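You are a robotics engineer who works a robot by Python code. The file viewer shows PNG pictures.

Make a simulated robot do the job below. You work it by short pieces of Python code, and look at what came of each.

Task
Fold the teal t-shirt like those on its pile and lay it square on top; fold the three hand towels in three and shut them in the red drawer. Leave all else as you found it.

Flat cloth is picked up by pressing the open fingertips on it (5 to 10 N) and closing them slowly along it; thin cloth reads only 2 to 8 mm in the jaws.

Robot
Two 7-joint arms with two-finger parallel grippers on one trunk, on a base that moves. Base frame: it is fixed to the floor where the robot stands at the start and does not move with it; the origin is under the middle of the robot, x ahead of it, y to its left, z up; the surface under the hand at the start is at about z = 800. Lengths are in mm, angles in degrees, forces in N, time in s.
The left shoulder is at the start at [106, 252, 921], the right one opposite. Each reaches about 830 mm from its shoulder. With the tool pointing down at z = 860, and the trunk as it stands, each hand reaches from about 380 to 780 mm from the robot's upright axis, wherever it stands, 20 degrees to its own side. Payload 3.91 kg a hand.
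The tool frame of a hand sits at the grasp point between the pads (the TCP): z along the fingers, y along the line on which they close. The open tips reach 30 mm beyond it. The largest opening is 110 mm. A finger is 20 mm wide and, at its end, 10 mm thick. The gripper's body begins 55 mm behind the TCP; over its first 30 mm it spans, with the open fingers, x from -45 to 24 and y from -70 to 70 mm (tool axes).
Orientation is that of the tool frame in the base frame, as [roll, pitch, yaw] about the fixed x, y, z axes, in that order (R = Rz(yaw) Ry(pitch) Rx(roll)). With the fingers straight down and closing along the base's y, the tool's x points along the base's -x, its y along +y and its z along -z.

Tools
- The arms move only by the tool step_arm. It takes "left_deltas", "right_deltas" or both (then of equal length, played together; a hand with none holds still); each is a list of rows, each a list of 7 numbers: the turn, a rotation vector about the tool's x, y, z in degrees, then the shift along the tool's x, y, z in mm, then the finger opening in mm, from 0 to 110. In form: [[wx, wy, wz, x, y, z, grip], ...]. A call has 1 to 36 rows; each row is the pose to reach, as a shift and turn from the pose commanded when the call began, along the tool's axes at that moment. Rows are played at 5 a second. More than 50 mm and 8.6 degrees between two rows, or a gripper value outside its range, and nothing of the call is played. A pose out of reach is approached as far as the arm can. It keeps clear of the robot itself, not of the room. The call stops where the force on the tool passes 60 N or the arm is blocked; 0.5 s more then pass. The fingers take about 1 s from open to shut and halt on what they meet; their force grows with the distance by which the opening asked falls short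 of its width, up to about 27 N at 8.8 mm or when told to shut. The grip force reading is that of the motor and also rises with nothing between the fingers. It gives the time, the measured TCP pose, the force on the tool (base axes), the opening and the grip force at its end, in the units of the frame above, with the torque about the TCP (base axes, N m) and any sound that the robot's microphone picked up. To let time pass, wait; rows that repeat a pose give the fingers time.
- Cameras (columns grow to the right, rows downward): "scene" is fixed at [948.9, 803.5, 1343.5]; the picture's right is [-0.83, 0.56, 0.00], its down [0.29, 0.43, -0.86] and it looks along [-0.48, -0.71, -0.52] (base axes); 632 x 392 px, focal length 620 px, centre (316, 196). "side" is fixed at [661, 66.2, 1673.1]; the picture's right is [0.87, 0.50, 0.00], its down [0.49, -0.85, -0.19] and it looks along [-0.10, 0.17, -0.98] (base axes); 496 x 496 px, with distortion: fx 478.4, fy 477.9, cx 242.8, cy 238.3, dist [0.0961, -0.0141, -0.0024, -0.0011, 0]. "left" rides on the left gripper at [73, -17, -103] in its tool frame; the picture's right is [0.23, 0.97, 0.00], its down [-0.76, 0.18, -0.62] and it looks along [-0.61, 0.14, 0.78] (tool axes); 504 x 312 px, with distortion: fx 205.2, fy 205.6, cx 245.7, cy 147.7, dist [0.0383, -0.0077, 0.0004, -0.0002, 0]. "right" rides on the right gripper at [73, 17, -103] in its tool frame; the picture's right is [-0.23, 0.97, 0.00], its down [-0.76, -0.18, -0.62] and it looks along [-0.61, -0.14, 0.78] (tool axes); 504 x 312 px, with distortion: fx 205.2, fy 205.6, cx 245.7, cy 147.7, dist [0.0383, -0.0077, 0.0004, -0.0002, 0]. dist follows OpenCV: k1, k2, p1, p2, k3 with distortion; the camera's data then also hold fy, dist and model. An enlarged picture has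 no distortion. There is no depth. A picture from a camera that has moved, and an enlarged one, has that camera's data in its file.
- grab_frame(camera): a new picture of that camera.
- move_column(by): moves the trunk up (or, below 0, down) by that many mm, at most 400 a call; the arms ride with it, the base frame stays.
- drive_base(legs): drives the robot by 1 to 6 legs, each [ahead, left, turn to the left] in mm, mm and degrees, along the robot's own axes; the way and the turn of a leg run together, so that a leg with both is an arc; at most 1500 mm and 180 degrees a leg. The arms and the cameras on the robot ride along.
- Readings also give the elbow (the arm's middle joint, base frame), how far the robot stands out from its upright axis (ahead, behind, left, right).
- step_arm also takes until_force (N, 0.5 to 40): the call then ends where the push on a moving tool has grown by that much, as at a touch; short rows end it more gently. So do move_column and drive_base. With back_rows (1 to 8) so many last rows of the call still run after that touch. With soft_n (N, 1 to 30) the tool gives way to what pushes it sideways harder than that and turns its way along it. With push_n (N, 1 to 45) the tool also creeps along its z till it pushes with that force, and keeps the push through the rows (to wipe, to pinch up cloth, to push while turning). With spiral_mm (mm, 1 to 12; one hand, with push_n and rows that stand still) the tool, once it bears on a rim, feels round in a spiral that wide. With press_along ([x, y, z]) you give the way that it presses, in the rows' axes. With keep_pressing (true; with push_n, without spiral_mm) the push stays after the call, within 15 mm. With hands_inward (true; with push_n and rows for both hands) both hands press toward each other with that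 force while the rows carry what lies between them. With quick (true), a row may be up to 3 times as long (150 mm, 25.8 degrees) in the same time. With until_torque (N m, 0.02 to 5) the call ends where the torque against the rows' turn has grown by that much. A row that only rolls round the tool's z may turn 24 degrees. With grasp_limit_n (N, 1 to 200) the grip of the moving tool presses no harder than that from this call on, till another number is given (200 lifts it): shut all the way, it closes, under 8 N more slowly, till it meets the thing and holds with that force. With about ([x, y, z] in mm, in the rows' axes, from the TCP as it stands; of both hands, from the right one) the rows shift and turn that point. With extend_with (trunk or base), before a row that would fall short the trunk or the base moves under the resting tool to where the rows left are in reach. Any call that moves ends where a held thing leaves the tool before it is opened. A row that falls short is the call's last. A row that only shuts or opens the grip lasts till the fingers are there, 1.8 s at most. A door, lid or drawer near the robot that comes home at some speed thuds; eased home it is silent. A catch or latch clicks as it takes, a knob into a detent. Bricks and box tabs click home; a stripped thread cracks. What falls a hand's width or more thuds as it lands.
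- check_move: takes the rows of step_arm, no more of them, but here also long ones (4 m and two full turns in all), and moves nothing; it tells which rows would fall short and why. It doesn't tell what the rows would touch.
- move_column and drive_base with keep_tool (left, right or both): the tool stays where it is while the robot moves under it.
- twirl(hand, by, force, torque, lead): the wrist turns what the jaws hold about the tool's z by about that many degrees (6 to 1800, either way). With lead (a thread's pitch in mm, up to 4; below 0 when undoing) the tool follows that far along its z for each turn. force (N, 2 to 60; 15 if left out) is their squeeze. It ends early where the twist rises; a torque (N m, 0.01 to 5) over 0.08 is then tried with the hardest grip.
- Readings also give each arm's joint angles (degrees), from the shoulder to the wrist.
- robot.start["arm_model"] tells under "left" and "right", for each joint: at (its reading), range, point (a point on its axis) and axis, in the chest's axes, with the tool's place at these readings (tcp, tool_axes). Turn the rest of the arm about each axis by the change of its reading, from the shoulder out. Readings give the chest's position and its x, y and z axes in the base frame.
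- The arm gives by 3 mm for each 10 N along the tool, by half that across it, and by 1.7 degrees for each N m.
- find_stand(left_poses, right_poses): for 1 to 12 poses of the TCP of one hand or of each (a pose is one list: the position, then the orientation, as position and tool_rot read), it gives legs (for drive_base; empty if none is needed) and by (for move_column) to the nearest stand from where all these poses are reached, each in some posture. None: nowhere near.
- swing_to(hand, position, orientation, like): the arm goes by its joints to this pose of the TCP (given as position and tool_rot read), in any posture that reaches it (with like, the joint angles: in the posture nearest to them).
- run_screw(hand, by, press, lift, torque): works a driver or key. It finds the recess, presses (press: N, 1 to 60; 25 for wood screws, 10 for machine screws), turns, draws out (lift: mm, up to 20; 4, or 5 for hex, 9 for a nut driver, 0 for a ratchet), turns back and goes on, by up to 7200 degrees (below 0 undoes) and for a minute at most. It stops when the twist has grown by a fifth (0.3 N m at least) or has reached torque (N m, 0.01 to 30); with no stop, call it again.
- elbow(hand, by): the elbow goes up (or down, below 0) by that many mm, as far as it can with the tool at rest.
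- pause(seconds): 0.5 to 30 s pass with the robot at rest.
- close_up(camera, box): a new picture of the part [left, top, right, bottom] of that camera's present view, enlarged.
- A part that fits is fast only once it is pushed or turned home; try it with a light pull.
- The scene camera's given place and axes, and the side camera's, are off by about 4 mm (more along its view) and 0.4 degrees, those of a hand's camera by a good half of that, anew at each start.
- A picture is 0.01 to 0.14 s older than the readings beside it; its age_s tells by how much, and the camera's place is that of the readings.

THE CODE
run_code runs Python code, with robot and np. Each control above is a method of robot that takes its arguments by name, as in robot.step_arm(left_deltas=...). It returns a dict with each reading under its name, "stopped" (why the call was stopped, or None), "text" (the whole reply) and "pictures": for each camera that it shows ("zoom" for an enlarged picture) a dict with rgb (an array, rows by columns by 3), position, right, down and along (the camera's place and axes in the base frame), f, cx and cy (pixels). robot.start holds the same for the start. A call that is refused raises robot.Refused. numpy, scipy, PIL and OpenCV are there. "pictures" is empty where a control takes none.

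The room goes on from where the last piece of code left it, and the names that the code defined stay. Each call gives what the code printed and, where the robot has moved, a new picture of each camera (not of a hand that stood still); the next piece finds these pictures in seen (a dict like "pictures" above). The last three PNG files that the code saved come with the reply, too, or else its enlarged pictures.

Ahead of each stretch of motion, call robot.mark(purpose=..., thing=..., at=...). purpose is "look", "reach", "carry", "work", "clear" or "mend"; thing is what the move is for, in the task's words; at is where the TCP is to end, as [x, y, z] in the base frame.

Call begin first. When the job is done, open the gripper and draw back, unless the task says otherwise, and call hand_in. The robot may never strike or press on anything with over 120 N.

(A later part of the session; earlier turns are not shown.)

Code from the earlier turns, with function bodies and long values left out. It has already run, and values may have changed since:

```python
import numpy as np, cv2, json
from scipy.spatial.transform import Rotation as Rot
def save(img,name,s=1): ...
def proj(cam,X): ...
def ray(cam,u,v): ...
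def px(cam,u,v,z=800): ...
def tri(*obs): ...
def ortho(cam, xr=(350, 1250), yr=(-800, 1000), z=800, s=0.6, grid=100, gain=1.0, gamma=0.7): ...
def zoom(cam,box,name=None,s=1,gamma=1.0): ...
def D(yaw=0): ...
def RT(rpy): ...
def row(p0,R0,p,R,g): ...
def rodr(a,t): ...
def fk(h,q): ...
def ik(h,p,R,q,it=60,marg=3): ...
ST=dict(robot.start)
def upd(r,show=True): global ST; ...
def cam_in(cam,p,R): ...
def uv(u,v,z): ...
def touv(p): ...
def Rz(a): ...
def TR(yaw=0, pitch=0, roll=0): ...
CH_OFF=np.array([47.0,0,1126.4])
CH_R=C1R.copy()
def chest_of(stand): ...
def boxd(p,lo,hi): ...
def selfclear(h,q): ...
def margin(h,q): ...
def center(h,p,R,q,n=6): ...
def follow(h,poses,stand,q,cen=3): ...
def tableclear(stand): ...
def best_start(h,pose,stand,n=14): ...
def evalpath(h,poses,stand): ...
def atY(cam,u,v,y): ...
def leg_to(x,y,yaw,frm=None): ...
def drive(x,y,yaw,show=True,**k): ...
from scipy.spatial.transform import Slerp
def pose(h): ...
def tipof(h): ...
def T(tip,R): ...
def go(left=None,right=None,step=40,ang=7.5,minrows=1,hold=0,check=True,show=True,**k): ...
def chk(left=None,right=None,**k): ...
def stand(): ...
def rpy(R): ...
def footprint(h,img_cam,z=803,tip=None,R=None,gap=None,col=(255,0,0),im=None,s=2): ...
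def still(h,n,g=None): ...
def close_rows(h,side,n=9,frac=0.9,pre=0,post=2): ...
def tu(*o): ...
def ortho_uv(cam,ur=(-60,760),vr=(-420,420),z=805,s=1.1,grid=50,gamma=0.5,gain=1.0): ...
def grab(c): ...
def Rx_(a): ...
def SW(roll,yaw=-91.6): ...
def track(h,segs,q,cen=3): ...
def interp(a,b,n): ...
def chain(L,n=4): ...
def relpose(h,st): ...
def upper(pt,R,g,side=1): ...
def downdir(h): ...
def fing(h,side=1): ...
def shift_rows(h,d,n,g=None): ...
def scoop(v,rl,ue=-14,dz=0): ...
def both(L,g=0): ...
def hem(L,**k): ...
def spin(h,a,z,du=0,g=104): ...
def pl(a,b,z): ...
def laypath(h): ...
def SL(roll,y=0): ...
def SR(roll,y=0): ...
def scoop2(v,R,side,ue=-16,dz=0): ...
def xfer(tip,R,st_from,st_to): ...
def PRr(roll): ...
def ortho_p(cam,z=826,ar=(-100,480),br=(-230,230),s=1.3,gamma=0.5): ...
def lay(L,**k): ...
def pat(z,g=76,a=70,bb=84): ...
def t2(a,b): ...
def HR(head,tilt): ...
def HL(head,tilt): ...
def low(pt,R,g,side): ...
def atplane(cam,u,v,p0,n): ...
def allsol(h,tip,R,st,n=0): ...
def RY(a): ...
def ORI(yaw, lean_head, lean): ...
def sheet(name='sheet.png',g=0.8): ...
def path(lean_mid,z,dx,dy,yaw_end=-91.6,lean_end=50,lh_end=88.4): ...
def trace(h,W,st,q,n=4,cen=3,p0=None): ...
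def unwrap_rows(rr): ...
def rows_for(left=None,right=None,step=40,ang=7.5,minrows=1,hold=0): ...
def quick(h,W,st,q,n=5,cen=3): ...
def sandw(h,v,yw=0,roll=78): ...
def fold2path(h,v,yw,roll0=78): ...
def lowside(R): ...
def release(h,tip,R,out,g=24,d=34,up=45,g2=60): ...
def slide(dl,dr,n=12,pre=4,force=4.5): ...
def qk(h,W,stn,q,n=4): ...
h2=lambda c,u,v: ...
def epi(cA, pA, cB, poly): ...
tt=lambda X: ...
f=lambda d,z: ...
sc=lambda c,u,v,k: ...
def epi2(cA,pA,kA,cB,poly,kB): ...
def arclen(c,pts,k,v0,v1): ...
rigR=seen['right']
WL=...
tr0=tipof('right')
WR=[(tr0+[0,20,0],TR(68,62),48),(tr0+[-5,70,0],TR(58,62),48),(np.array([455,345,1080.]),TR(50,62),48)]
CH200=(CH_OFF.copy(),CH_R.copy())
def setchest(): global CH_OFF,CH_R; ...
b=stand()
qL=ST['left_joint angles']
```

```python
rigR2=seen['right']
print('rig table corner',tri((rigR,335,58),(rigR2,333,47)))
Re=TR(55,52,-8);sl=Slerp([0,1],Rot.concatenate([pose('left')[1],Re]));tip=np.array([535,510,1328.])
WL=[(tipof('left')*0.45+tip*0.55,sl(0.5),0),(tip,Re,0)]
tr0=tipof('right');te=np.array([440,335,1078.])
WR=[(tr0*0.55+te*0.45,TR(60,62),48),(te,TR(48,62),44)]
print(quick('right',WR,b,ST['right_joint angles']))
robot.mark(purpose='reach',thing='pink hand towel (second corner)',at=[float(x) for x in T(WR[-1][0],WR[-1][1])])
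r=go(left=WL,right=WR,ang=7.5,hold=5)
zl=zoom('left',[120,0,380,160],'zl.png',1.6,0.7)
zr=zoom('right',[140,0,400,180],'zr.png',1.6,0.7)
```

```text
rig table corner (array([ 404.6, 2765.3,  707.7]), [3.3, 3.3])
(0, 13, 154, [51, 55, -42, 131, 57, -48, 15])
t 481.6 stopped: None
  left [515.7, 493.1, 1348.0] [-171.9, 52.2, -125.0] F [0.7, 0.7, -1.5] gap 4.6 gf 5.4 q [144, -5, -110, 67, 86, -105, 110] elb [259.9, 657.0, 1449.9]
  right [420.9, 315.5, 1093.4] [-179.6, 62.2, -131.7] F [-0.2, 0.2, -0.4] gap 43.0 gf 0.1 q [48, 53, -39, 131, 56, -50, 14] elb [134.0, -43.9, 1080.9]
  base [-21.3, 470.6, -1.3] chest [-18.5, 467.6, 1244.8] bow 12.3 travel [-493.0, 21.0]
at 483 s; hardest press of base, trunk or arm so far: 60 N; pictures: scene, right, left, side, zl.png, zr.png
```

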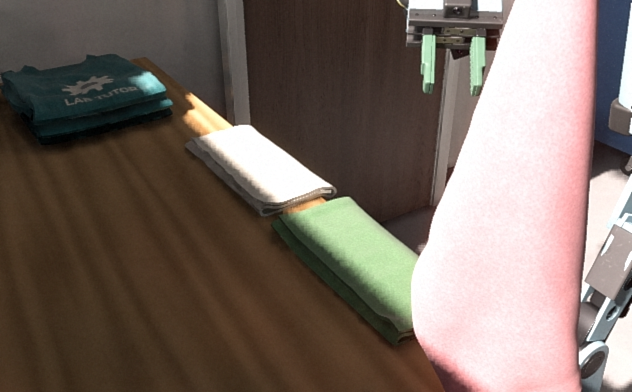

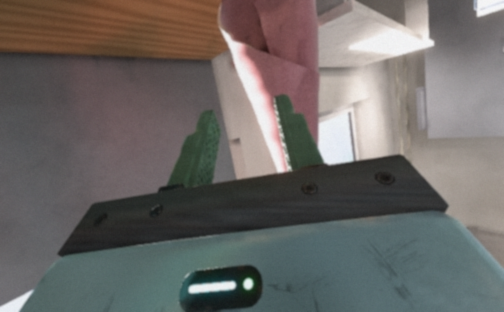

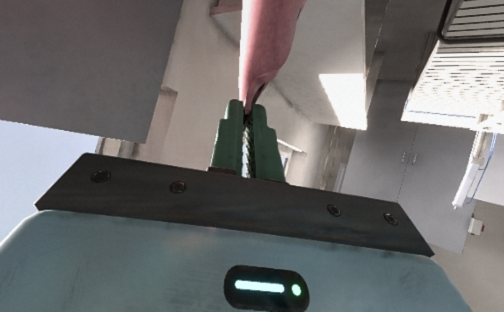

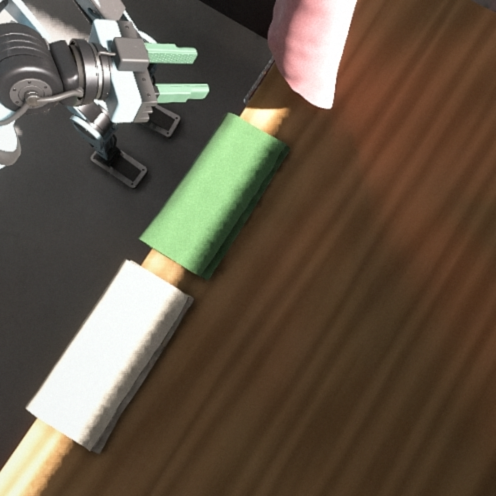

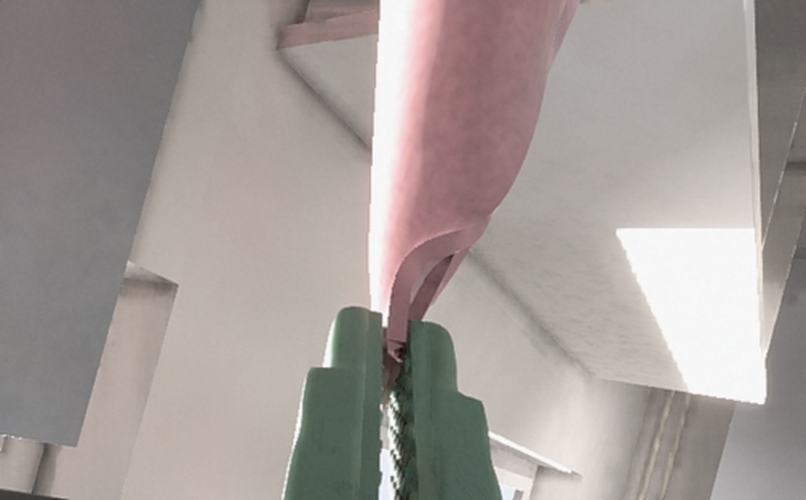

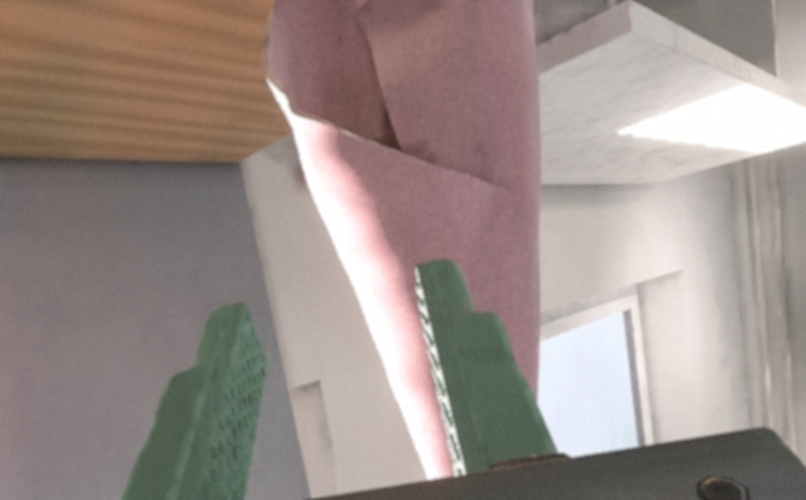

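```python
zr=zoom('right',[210,10,340,130],'zr.png',2,0.6)
zs=zoom('side',[250,0,370,120],'zs.png',1.5,1.2)
```

```text
at 483 s; hardest press of base, trunk or arm so far: 60 N; pictures: zr.png, zs.png
```

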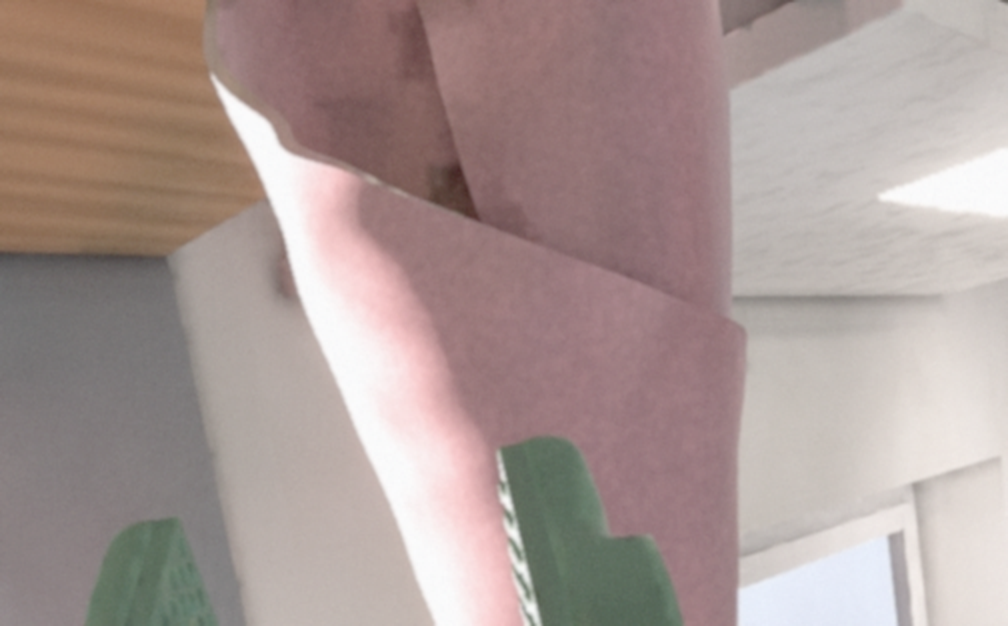

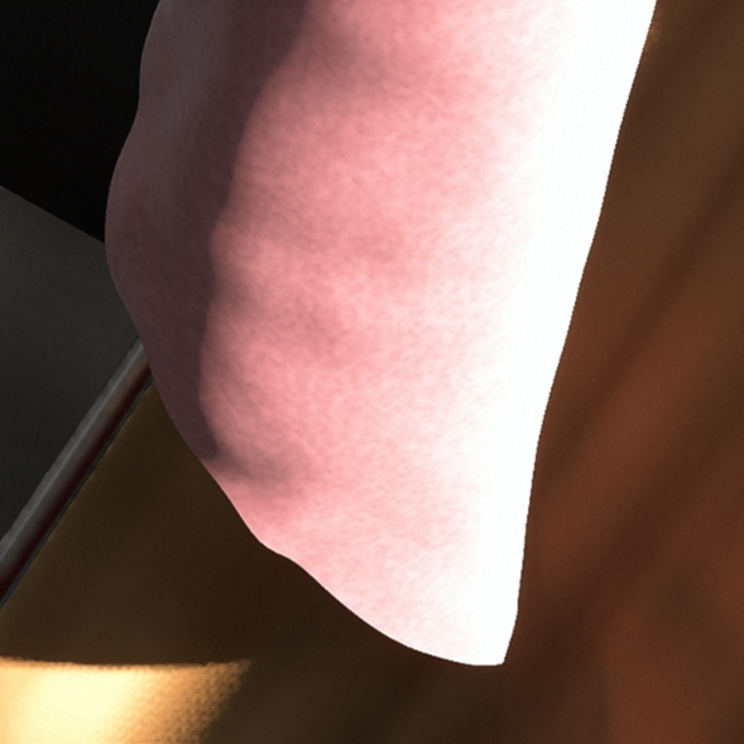

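```python
def onray(c,u,v,P,d):
    o=np.array(c['position']);r_=ray(c,u,v);bb=np.dot(o-P,r_);cc=np.dot(o-P,o-P)-d*d;D=bb*bb-cc
    return [np.round(o+r_*(-bb+s*np.sqrt(max(D,0)))) for s in (-1,1)],round(float(np.sqrt(max(D,0))))
tl=tipof('left');print(tl)
for d in (265,275,285): print(d,onray(zr,745/2,330/2,tl,d))
o=np.array(zr['position'])
for q in [(745,330),(520,235),(290,150),(212,75)]: print(q,[np.round(o+ray(zr,q[0]/2,q[1]/2)*k).tolist() for k in (280,310,340,370)])
b=stand()
for yaw,ph,ro in ((75,42,-30),(85,38,-42),(95,30,-48)):
    W=[(np.array([555,480,1325.]),TR(yaw,ph,ro),0)]
    print(yaw,np.round(W[0][1].apply([0,0,1]),2),np.round(W[0][1].apply([0,1,0]),2),quick('left',W,b,ST['left_joint angles']),robot.check_move(**rows_for(left=W))['text'][:80])
for hd in (-15,-30):
    W=[(np.array([440,440,1085.]),TR(15,60),44),(np.array([445,535,1088.]),TR(hd,60),40)]
    print(hd,quick('right',W,b,ST['right_joint angles']),robot.check_move(**rows_for(right=W))['text'][:120])
```

```text
[ 532.6  509.9 1329.8]
265 ([array([ 473.,  513., 1049.]), array([ 473.,  513., 1049.])], 0)
275 ([array([ 473.,  513., 1049.]), array([ 473.,  513., 1049.])], 0)
285 ([array([ 473.,  513., 1049.]), array([ 473.,  513., 1049.])], 0)
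(745, 330) [[455.0, 480.0, 1052.0], [469.0, 507.0, 1049.0], [483.0, 533.0, 1047.0], [497.0, 559.0, 1044.0]]
(520, 235) [[491.0, 451.0, 1020.0], [509.0, 475.0, 1014.0], [527.0, 498.0, 1008.0], [545.0, 521.0, 1002.0]]
(290, 150) [[522.0, 413.0, 992.0], [543.0, 433.0, 983.0], [564.0, 452.0, 974.0], [585.0, 471.0, 965.0]]
(212, 75) [[526.0, 399.0, 975.0], [548.0, 417.0, 965.0], [570.0, 435.0, 954.0], [591.0, 452.0, 943.0]]
75 [ 0.63  0.43 -0.64] [-0.75  0.55 -0.37] (0, 14, 62, [143, -5, -108, 65, 85, -97, 125]) every row is in reach
85 [ 0.71  0.4  -0.59] [-0.7   0.48 -0.53] (0, 14, 62, [142, -2, -107, 72, 80, -95, 137]) every row is in reach
95 [ 0.71  0.4  -0.58] [-0.7   0.31 -0.64] (0, 14, 62, [142, -2, -106, 73, 79, -95, 149]) every row is in reach
-15 (1, 3, 79, [50, -20, -58, 101, -38, -112, 52]) right hand would fall short: row 9 (row 9: the arm would meet the robot's body; short by 10.0 mm and 3.0 degrees; the la
-30 (11, 3, 85, [47, -20, -56, 101, -44, -112, 52]) right hand would fall short: row 9, 10, 11 (row 9: the arm would meet the robot's body; short by 10.0 mm and 4.0 degrees
at 483 s; hardest press of base, trunk or arm so far: 60 N; pictures: scene, side
```

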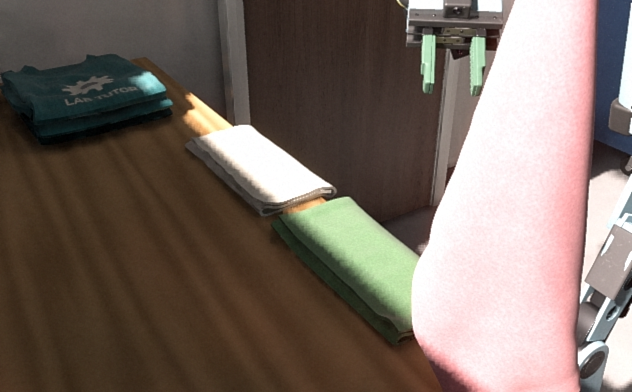

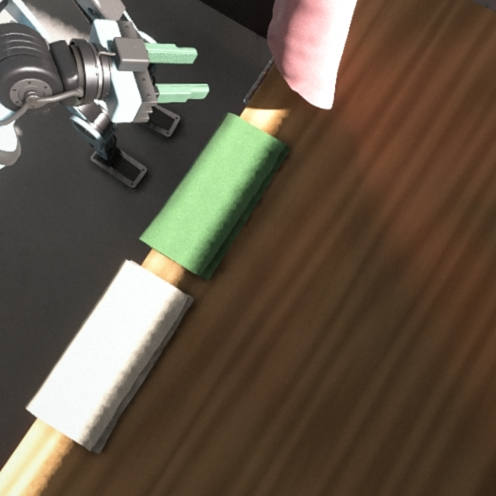

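```python
for tip,hd in (([455,455,1085],-10),([520,445,1070],-15),([520,445,1070],-28)):
    print(tip,hd,allsol('right',tip,TR(hd,62),b))
for W in ([(np.array([450,400,1085.]),TR(22,60),44),(np.array([462,462,1088.]),TR(-12,60),40),(np.array([530,440,1068.]),TR(-15,64),30)],
          [(np.array([450,400,1085.]),TR(22,52),44),(np.array([462,462,1088.]),TR(-12,50),40),(np.array([530,440,1068.]),TR(-15,55),30)]):
    trace('right',W,b,ST['right_joint angles']);print(robot.check_move(**rows_for(right=W))['text'][:220])
```

```text
[455, 455, 1085] -10 [[121, 2, -114, 117, 45, -98, 128, 115], [125, 0, -118, 117, -132, 94, -48, 115]]
[520, 445, 1070] -15 [[111, 5, -110, 104, 37, -97, 118, 171], [119, 2, -118, 104, -135, 91, -55, 157]]
[520, 445, 1070] -28 [[117, -4, -116, 94, 52, -99, 128, 152], [50, -16, -47, 94, -44, -105, 54, 104], [119, -6, -119, 94, -125, 96, -50, 144]]
   0 [49, 54, -39, 132, 56, -50, 14] clr 152 elb [ 136.  -45. 1082.]
   4 [57, 29, -52, 135, 16, -86, 47] clr 125 elb [ 218.   70. 1035.]
   8 [43, -14, -49, 113, -38, -106, 40] clr 82 elb [178. 311. 976.]
   12 [50, -6, -49, 103, -32, -98, 50] clr 114 elb [213. 269. 990.]
  err 0 marg 5 clear 82
every row is in reach
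   0 [49, 54, -39, 132, 56, -50, 14] clr 152 elb [ 136.  -45. 1082.]
   4 [65, 29, -55, 132, 28, -92, 51] clr 136 elb [ 246.   68. 1071.]
   8 [104, 8, -93, 111, 43, -106, 108] clr 139 elb [ 331.  191. 1246.]
   12 [112, 7, -108, 101, 44, -92, 113] clr 174 elb [ 328.  193. 1285.]
  err 0 marg 8 clear 132
every row is in reach
at 483 s; hardest press of base, trunk or arm so far: 60 N; pictures: scene, side
```

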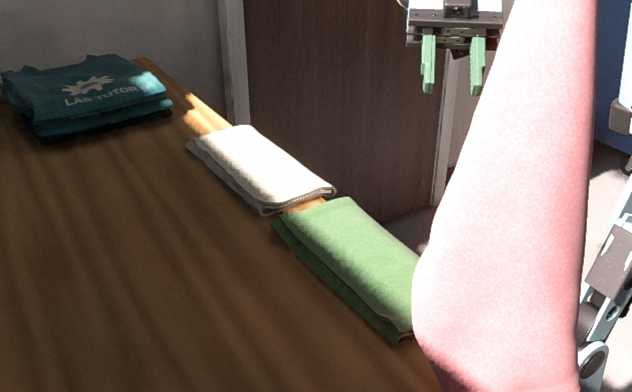

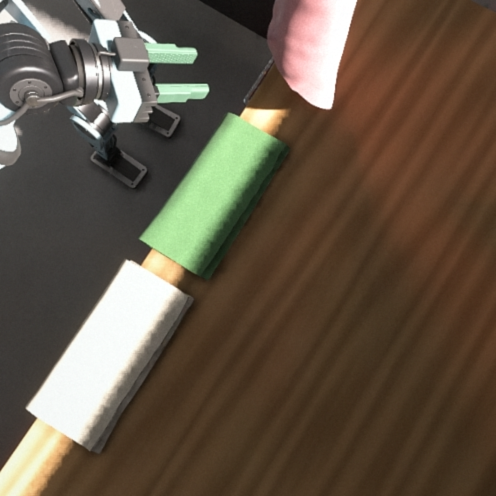

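```python
tl=tipof('left');te=np.array([557,490,1325.]);Re=TR(90,35,-44);sl=Slerp([0,1],Rot.concatenate([pose('left')[1],Re]))
WL=[(tl*0.35+te*0.65,sl(0.65),0),(te,Re,0)]
WR=[(np.array([438,405,1088.]),TR(20,52),42),(np.array([448,474,1092.]),TR(-12,52),38)]
r=go(left=WL,right=WR,minrows=14,hold=5)
zr=zoom('right',[140,0,400,180],'zr.png',1.8,0.6)
zl=zoom('left',[150,0,410,160],'zl.png',1.6,0.7)
```

```text
t 486.6 stopped: None
  left [536.2, 477.7, 1342.5] [-136.1, 34.8, -89.9] F [0.2, 0.1, -1.6] gap 4.6 gf 5.1 q [142, -1, -107, 72, 79, -96, 141] elb [269.2, 676.0, 1443.0]
  right [424.7, 479.1, 1109.9] [-179.8, 52.2, 168.3] F [-0.4, 0.1, -0.2] gap 39.8 gf 0.0 q [94, 5, -85, 112, 33, -115, 102] elb [327.1, 206.9, 1194.2]
  base [-21.3, 470.6, -1.3] chest [-18.2, 467.4, 1244.4] bow 12.4 travel [-493.0, 21.0]
at 487 s; hardest press of base, trunk or arm so far: 60 N; pictures: scene, right, left, side, zr.png, zl.png
```

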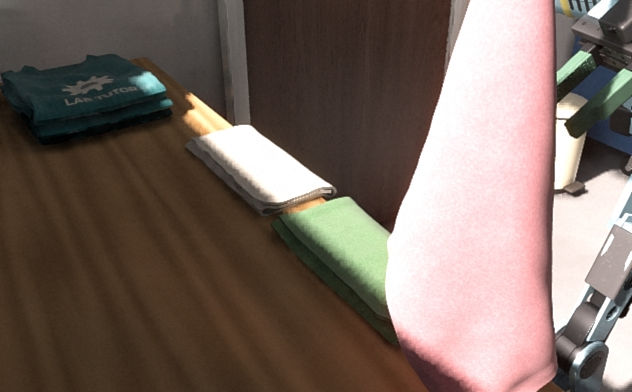

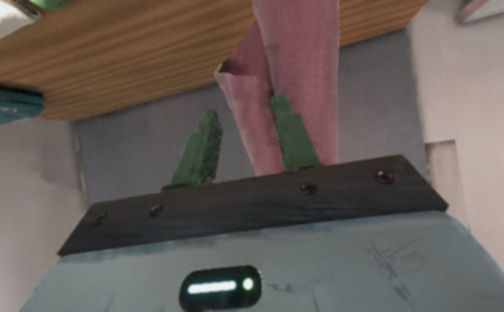

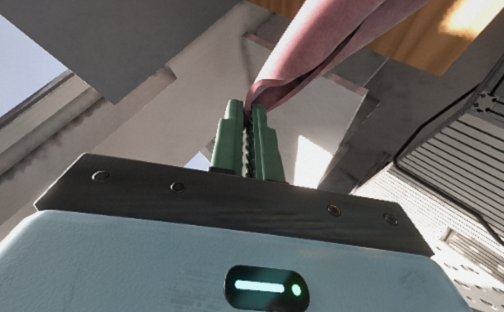

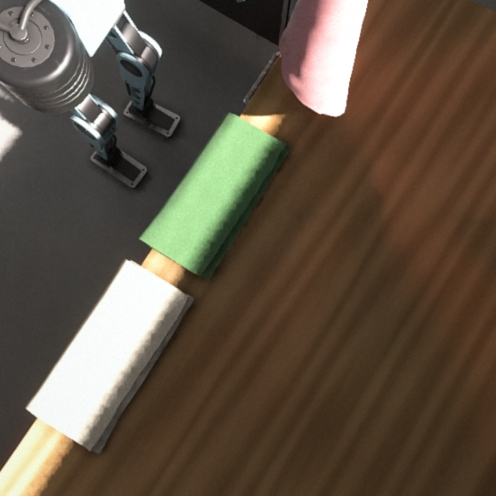

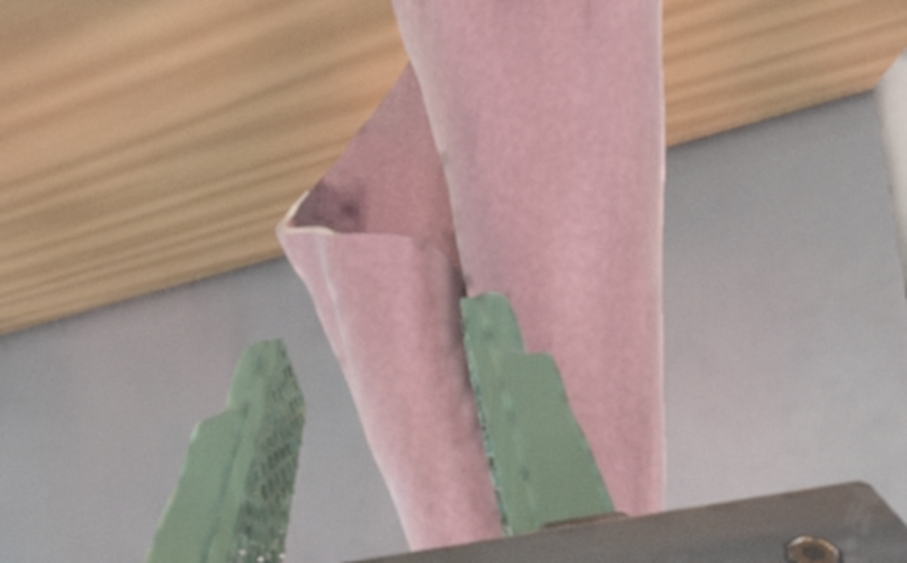

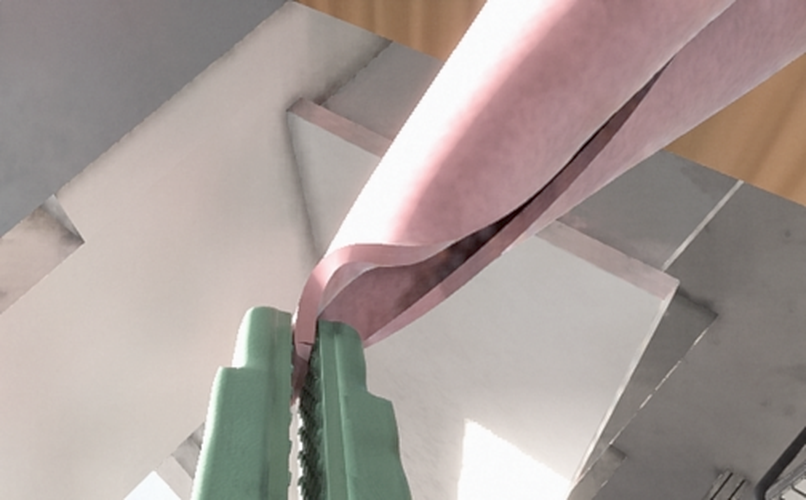

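```python
zs=zoom('side',[260,0,390,130],'zs.png',1.5,1.2)
zr=zoom('right',[200,20,330,130],'zr.png',1.8,0.7)
```

```text
at 487 s; hardest press of base, trunk or arm so far: 60 N; pictures: zs.png, zr.png
```

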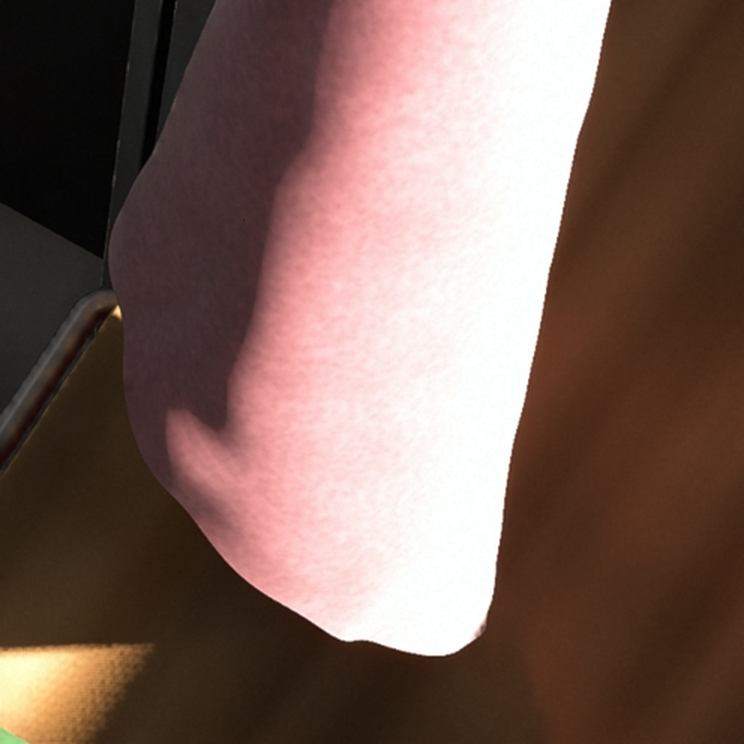

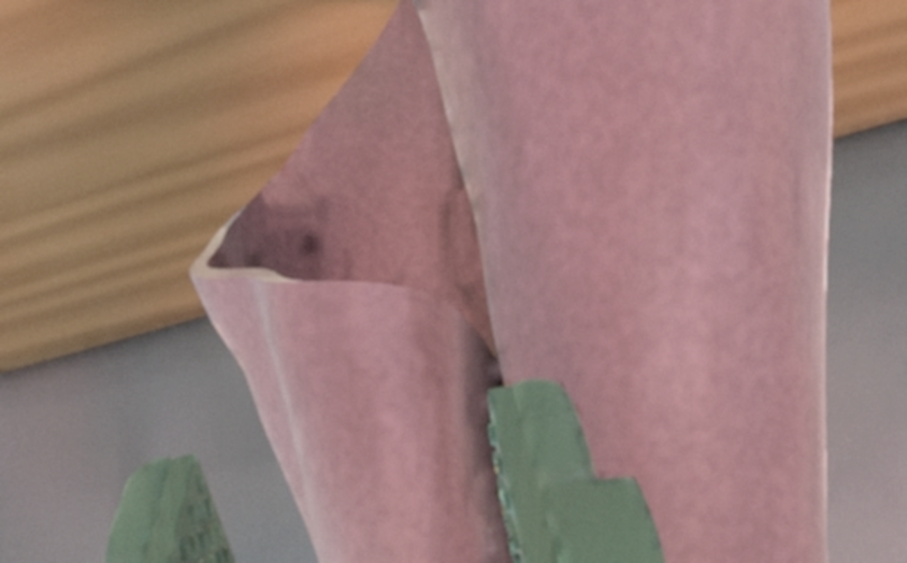

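```python
b=stand()
WL=[(np.array([580,620,1335.]),TR(88,35,-40),0),(np.array([590,735,1325.]),TR(86,35,-34),0),(np.array([588,700,1240.]),TR(86,34,-28),0),(np.array([582,620,1165.]),TR(86,33,-22),0),(np.array([578,545,1142.]),TR(86,32,-18),0)]
tr0=tipof('right')
WR=[(tr0+[-2,-25,0],TR(-2,52),40),(np.array([445,400,1060.]),TR(20,52),40),(np.array([450,365,1010.]),TR(36,54),42),(np.array([455,345,965.]),TR(46,56),44),(np.array([458,340,935.]),TR(50,58),44)]
trace('left',WL,b,ST['left_joint angles'],n=3);trace('right',WR,b,ST['right_joint angles'],n=3);chk(left=WL,right=WR,step=32)
```

```text
0 [142, -1, -106, 72, 79, -96, 142] clr 81 elb [ 270.  677. 1444.]
   3 [142, 17, -107, 82, 76, -94, 133] clr 133 elb [ 266.  785. 1442.]
   6 [141, 31, -107, 84, 74, -94, 122] clr 175 elb [ 253.  861. 1418.]
   9 [134, 27, -109, 86, 75, -94, 131] clr 171 elb [ 281.  837. 1394.]
   12 [128, 14, -112, 79, 81, -95, 140] clr 161 elb [ 313.  764. 1370.]
   15 [124, 0, -112, 65, 86, -96, 140] clr 139 elb [ 321.  687. 1353.]
  err 0 marg 19 clear 81
   0 [109, 5, -98, 112, 47, -105, 114] clr 120 elb [ 330.  209. 1273.]
   3 [119, 12, -107, 121, 48, -91, 115] clr 116 elb [ 317.  166. 1324.]
   6 [111, 35, -108, 132, 32, -70, 93] clr 133 elb [ 281.   42. 1275.]
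   9 [99, 50, -107, 130, 24, -45, 72] clr 158 elb [ 226.  -28. 1217.]
   12 [91, 55, -105, 122, 24, -27, 56] clr 178 elb [ 198.  -48. 1188.]
   15 [83, 56, -102, 116, 24, -18, 49] clr 189 elb [ 189.  -48. 1165.]
  err 0 marg 10 clear 116
17 every row is in reach
at 487 s; hardest press of base, trunk or arm so far: 60 N; pictures: scene, side
```

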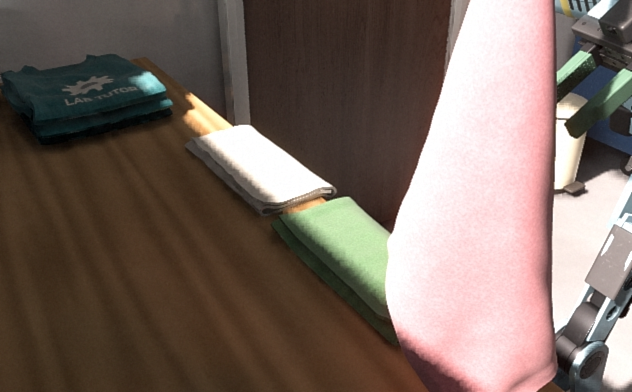

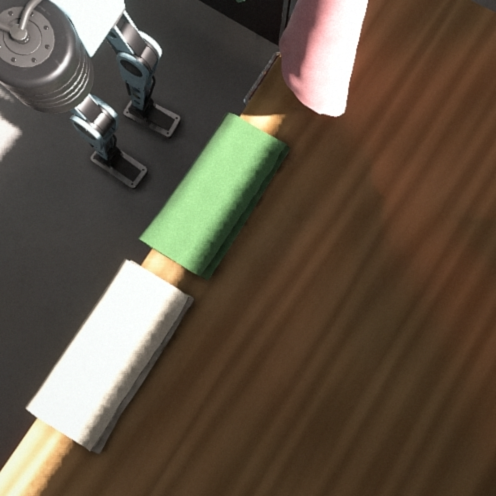

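```python
robot.mark(purpose='mend',thing='pink hand towel (free its short flap)',at=[float(x) for x in T(WL[-1][0],WL[-1][1])])
r=go(left=WL,right=WR,step=26,hold=3)
zr=zoom('right',[120,0,400,180],'zr.png',1.8,0.6)
zs=zoom('side',[240,0,420,180],'zs.png',1.5,1.2)
```

```text
t 492.3 stopped: None
  left [567.5, 530.6, 1166.2] [-162.1, 32.2, -94.3] F [0.6, 0.9, -1.3] gap 4.6 gf 5.1 q [124, 0, -112, 64, 86, -96, 140] elb [319.9, 686.0, 1352.0]
  right [440.9, 319.9, 950.6] [179.7, 57.9, -130.5] F [-0.2, 0.1, -0.3] gap 43.0 gf 0.1 q [87, 55, -106, 116, 20, -17, 55] elb [193.1, -47.2, 1173.8]
  base [-21.3, 470.6, -1.3] chest [-18.2, 467.4, 1244.4] bow 12.4 travel [-493.0, 21.0]
at 493 s; hardest press of base, trunk or arm so far: 60 N; pictures: scene, right, left, side, zr.png, zs.png
```

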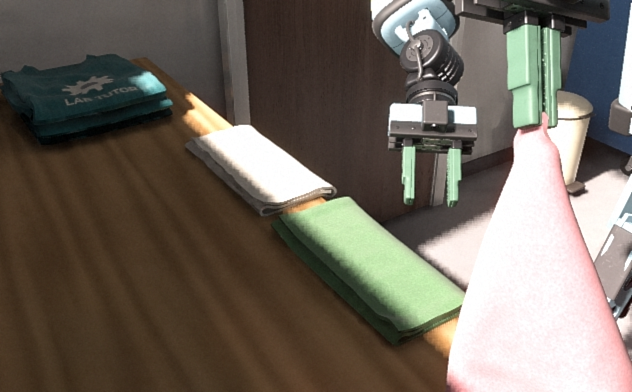

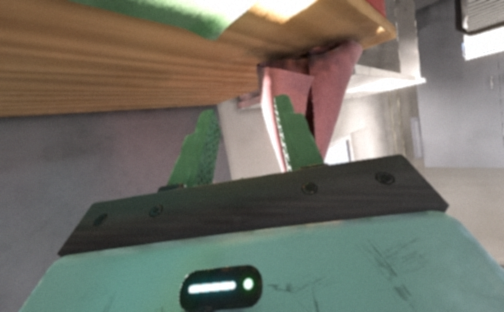

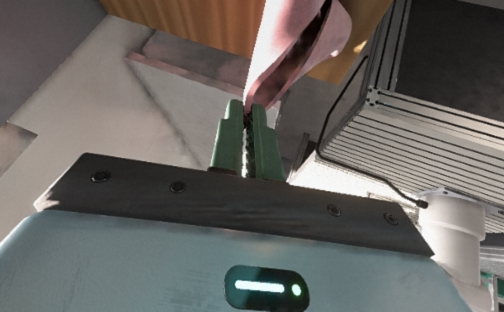

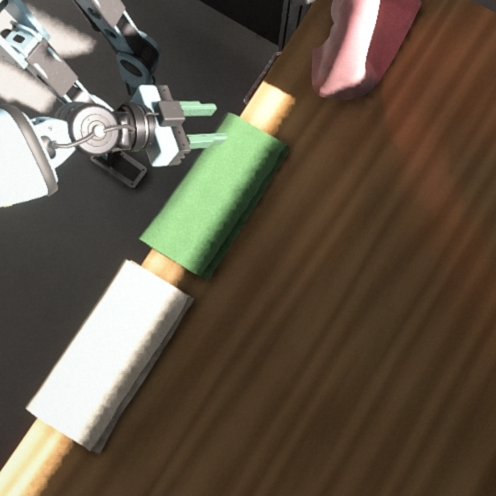

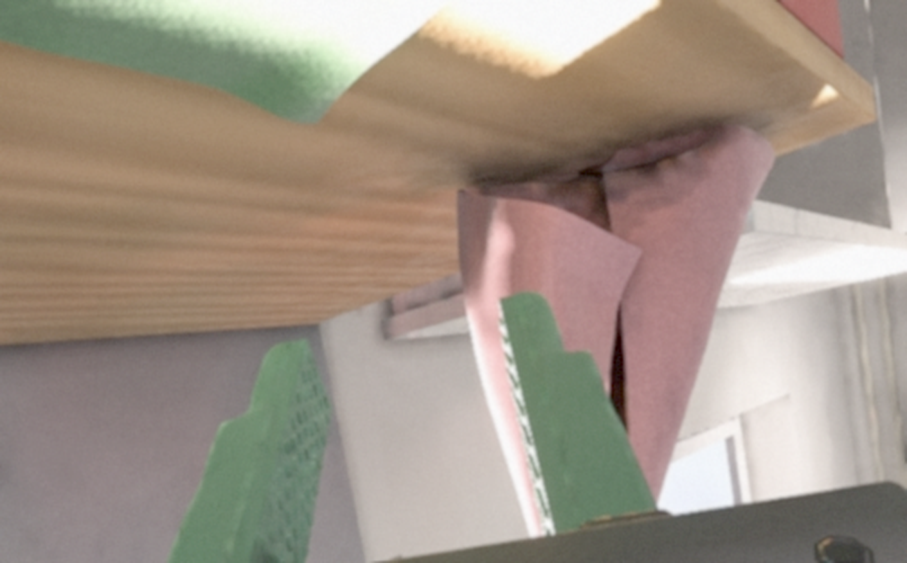

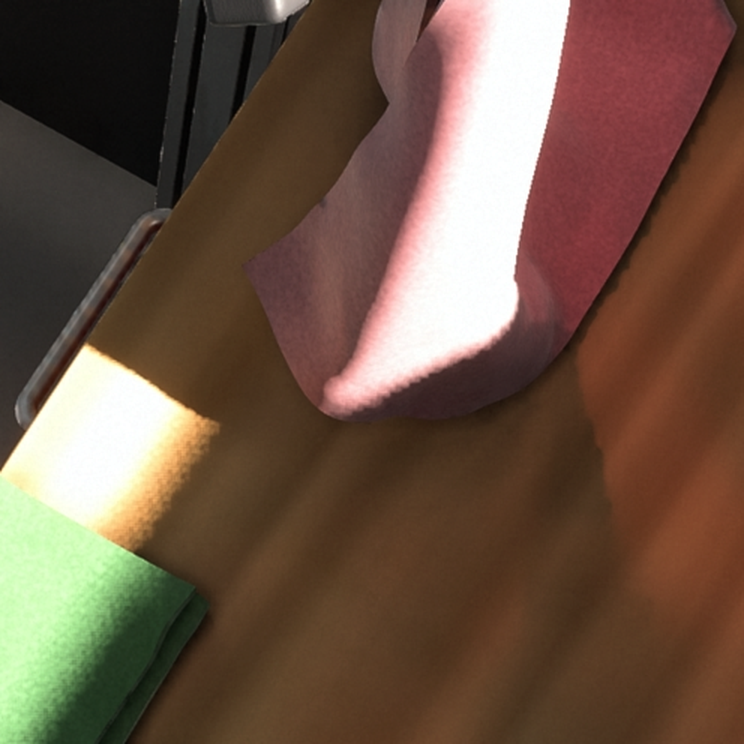

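```python
print('C2',tri(sc(zr,642,250,1.8),sc(zs,243,265,1.5)))
Lr=[(642,250),(600,226),(550,205),(500,196),(458,190)]
for q in [(268,315),(292,370),(325,412)]: print('long',epi2(zs,q,1.5,zr,Lr,1.8))
Sr=[(642,250),(622,295),(613,350),(610,420),(612,480)]
for q in [(285,237),(325,200),(360,145),(388,102)]: print('short',epi2(zs,q,1.5,zr,Sr,1.8))
Wr=[(602,170),(608,220),(620,300),(627,420)]
for q in [(375,70),(378,20),(420,30)]: print('long wing',epi2(zs,q,1.5,zr,Wr,1.8))
Lc=seen['left']
zl=zoom('left',[240,0,504,230],'zl.png',1.8,0.7)
print('rig corner',tri((Lc,372,92),(rigR,440,10)))
for z in (700,750,800): print(z,px(Lc,368,92,z),px(Lc,322,150,z),px(Lc,480,165,z))
```

```text
C2 (array([503.8, 525.6, 893.7]), [12.5, 12.5])
long (array([530.4, 517.4, 866.1]), 0.2)
long (array([550.6, 505.5, 855.2]), 0.1)
long (array([571.1, 501.2, 845.2]), 1.0)
short (array([518.6, 533.6, 911.6]), 9.8)
short (array([527.4, 555.5, 910.9]), 6.9)
short (array([533.9, 580. , 911.7]), 0.2)
short (array([542.9, 569.5, 960. ]), 0.1)
long wing (array([535. , 566.9, 977.3]), 0.3)
long wing (array([533.4, 576.1, 984.6]), 7.3)
long wing (array([544.4, 585.5, 983.3]), 1.8)
rig corner (array([349.4, 632.2, 981.1]), [112.0, 112.0])
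700 [362.  963.6 700. ] [ 357.  1444.7  700. ] [-112.9 1164.1  700. ]
750 [379.7 910.5 750. ] [ 375.2 1344.9  750. ] [ -49.1 1091.5  750. ]
800 [397.4 857.3 800. ] [ 393.4 1245.   800. ] [  14.7 1018.8  800. ]
at 496 s; hardest press of base, trunk or arm so far: 60 N; pictures: zl.png
```

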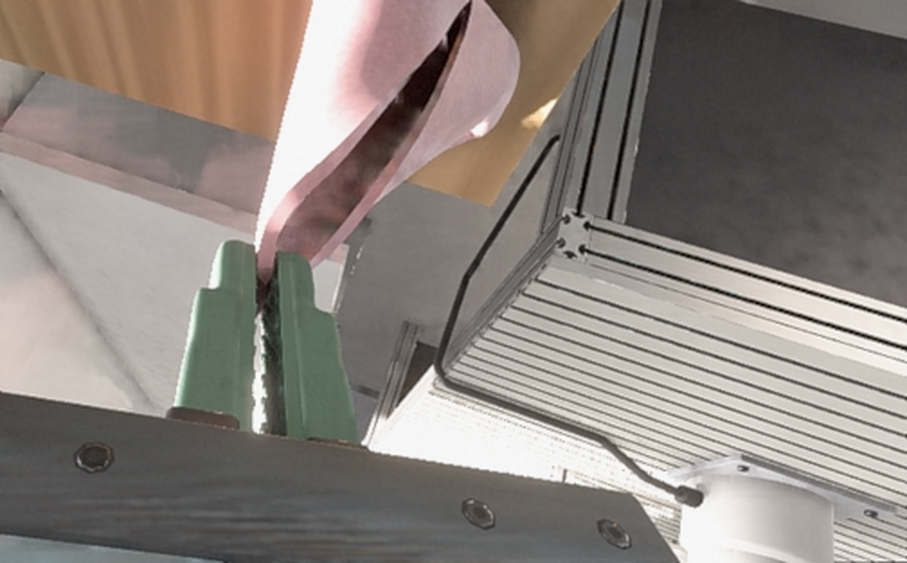

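```python
zr=zoom('right',[240,40,360,150],'zr.png',1.8,0.6)
zs=zoom('side',[280,0,400,120],'zs.png',1.5,1.0)
```

```text
at 498 s; hardest press of base, trunk or arm so far: 60 N; pictures: zr.png, zs.png
```

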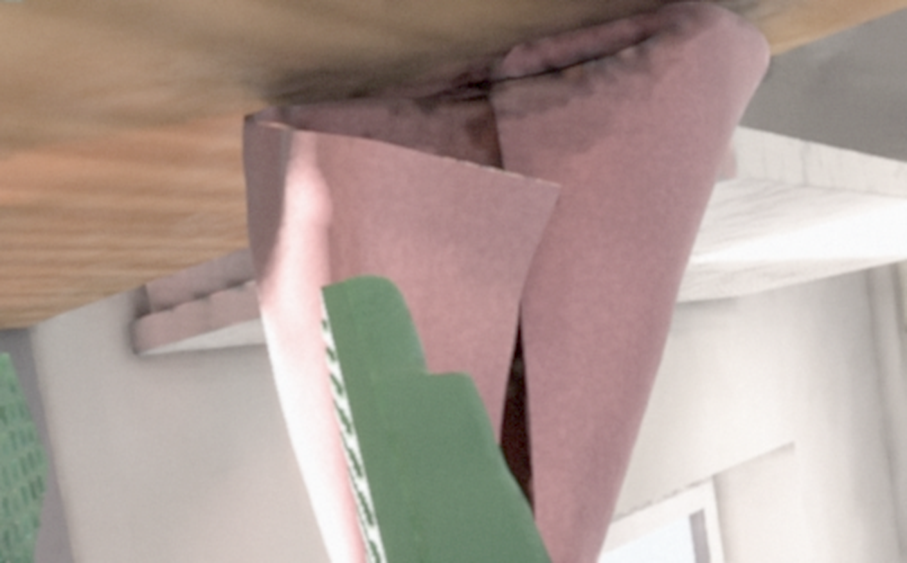

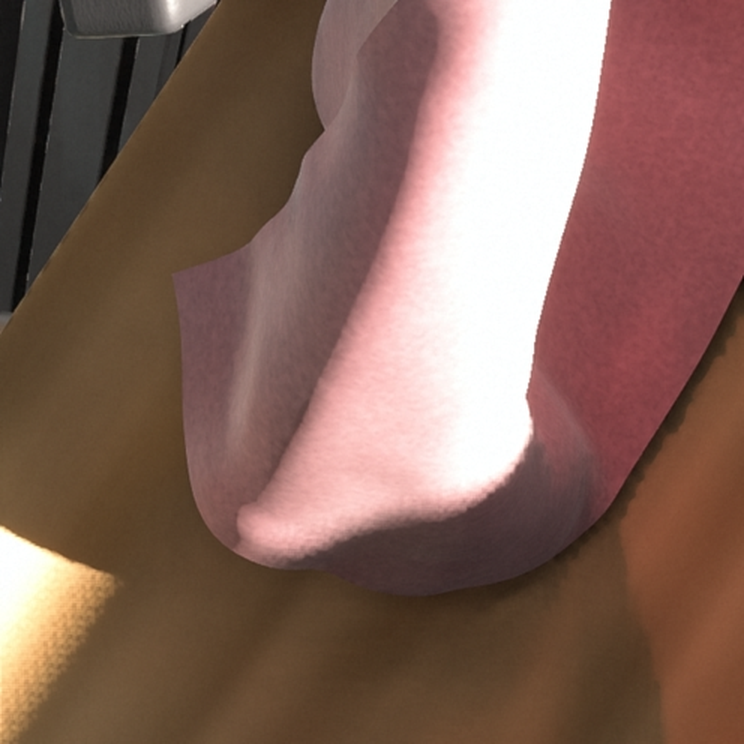

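```python
import inspect
print(tri(sc(zr,561,185,1.8),sc(zs,173,274,1.5)))
for p_ in [(470,162),(380,141),(290,127)]:
    print('long',epi2(zr,p_,1.8,zs,[(173,274),(183,380),(190,470),(225,545)],1.5))
for p_ in [(535,255),(518,320),(503,420)]:
    print('short',epi2(zr,p_,1.8,zs,[(173,274),(248,244),(292,197),(325,132)],1.5))
save(zr['rgb'],'zr_old.png',1.8); save(zs['rgb'],'zs_old.png',1.5)
s_=grab('scene'); save(s_['rgb'],'scene_now.png',2)
```

```text
(array([507.5, 563.4, 887.4]), [1.2, 1.2])
long (array([524. , 542.9, 875.7]), 0.2)
long (array([540.7, 522.1, 864.4]), 0.1)
long (array([560.2, 509.9, 854.8]), 3.5)
short (array([527.8, 581.2, 904.5]), 0.1)
short (array([532.1, 571.2, 925. ]), 0.0)
short (array([538.1, 561.5, 957. ]), 0.1)
at 498 s; hardest press of base, trunk or arm so far: 60 N; pictures: zr_old.png, zs_old.png, scene_now.png
```

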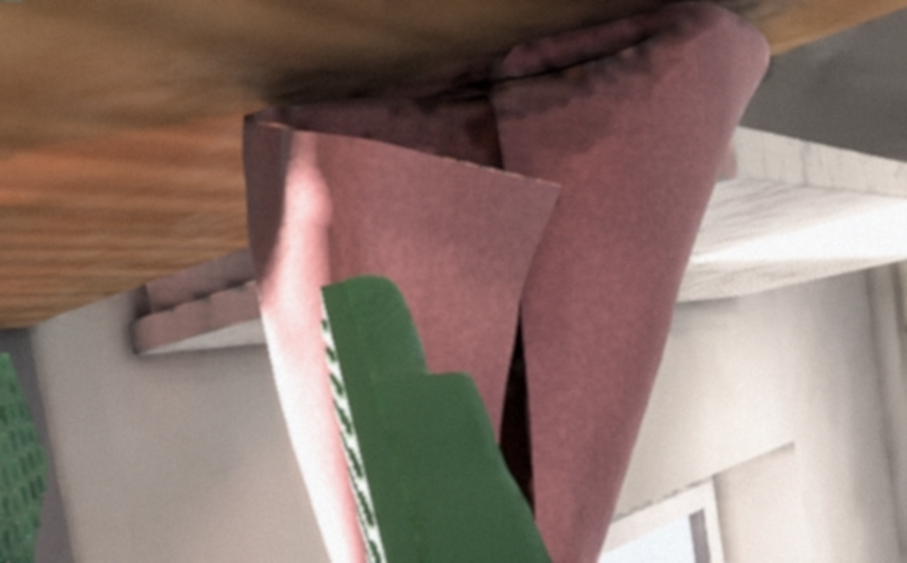

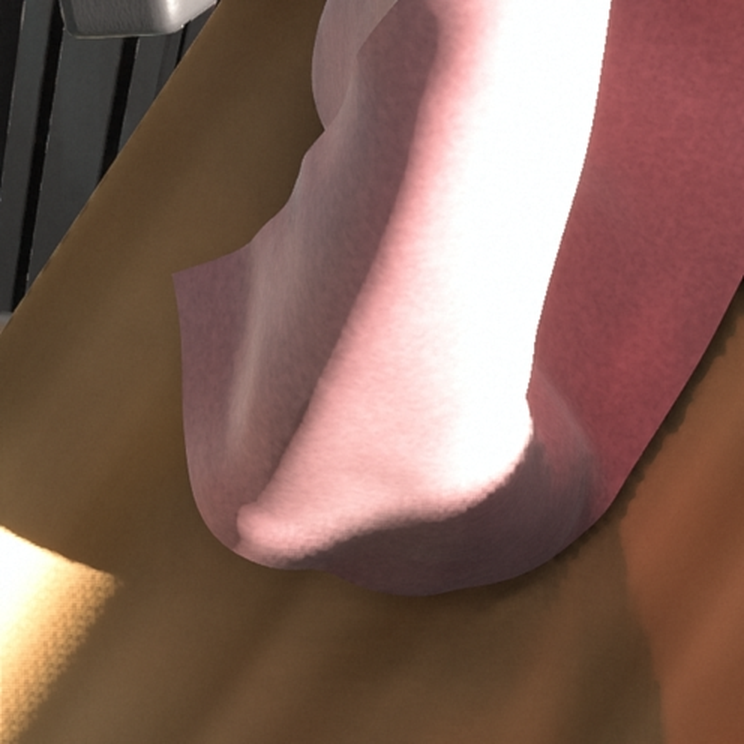

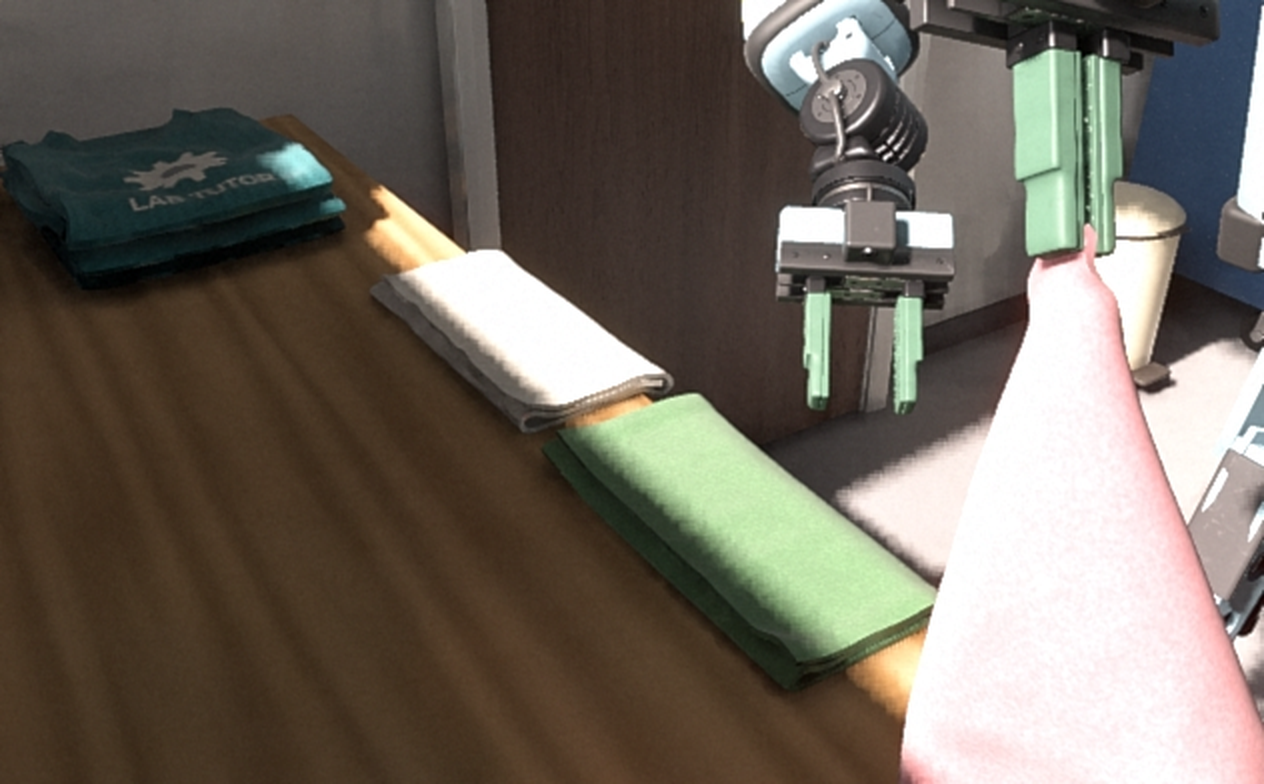

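```python
C2=np.array([507.5,563.4,887.4])
cl=grab('left'); cr=grab('right'); cs=grab('side')
for n_,c in (('l',cl),('r',cr),('s',cs)): print(n_,proj(c,C2),c['position'])
def zat(cam,c,X,w,name,s=1.5,gamma=0.7):
    u,v=proj(c,X); H,W=c['rgb'].shape[:2]; h=w*H/W
    l=int(np.clip(u-w/2,0,W-w)); t=int(np.clip(v-h/2,0,H-h))
    return zoom(cam,[l,t,l+w,t+h],name,s,gamma)
zl=zat('left',cl,C2+[20,0,20],170,'zl.png',1.8)
zr=zat('right',cr,C2+[15,0,25],130,'zr.png',1.8)
zs=zat('side',cs,C2+[25,5,15],90,'zs.png',1.6)
for n_,c,k in (('l',zl,1.8),('r',zr,1.8),('s',zs,1.6)): print(n_,proj(c,C2)*k)
```

```text
l [388.06645119 -40.1957255 ] [ 544.5  416.  1215.1]
r [320.11645812  76.13226883] [346.7 234.8 943.5]
s [307.69224191  44.07920613] [ 661.    66.2 1673.1]
l [ 565.4727909 -198.6668842]
r [505.66934704 156.38473583]
s [270.25721987 383.3546498 ]
at 498 s; hardest press of base, trunk or arm so far: 60 N; pictures: zl.png, zr.png, zs.png
```

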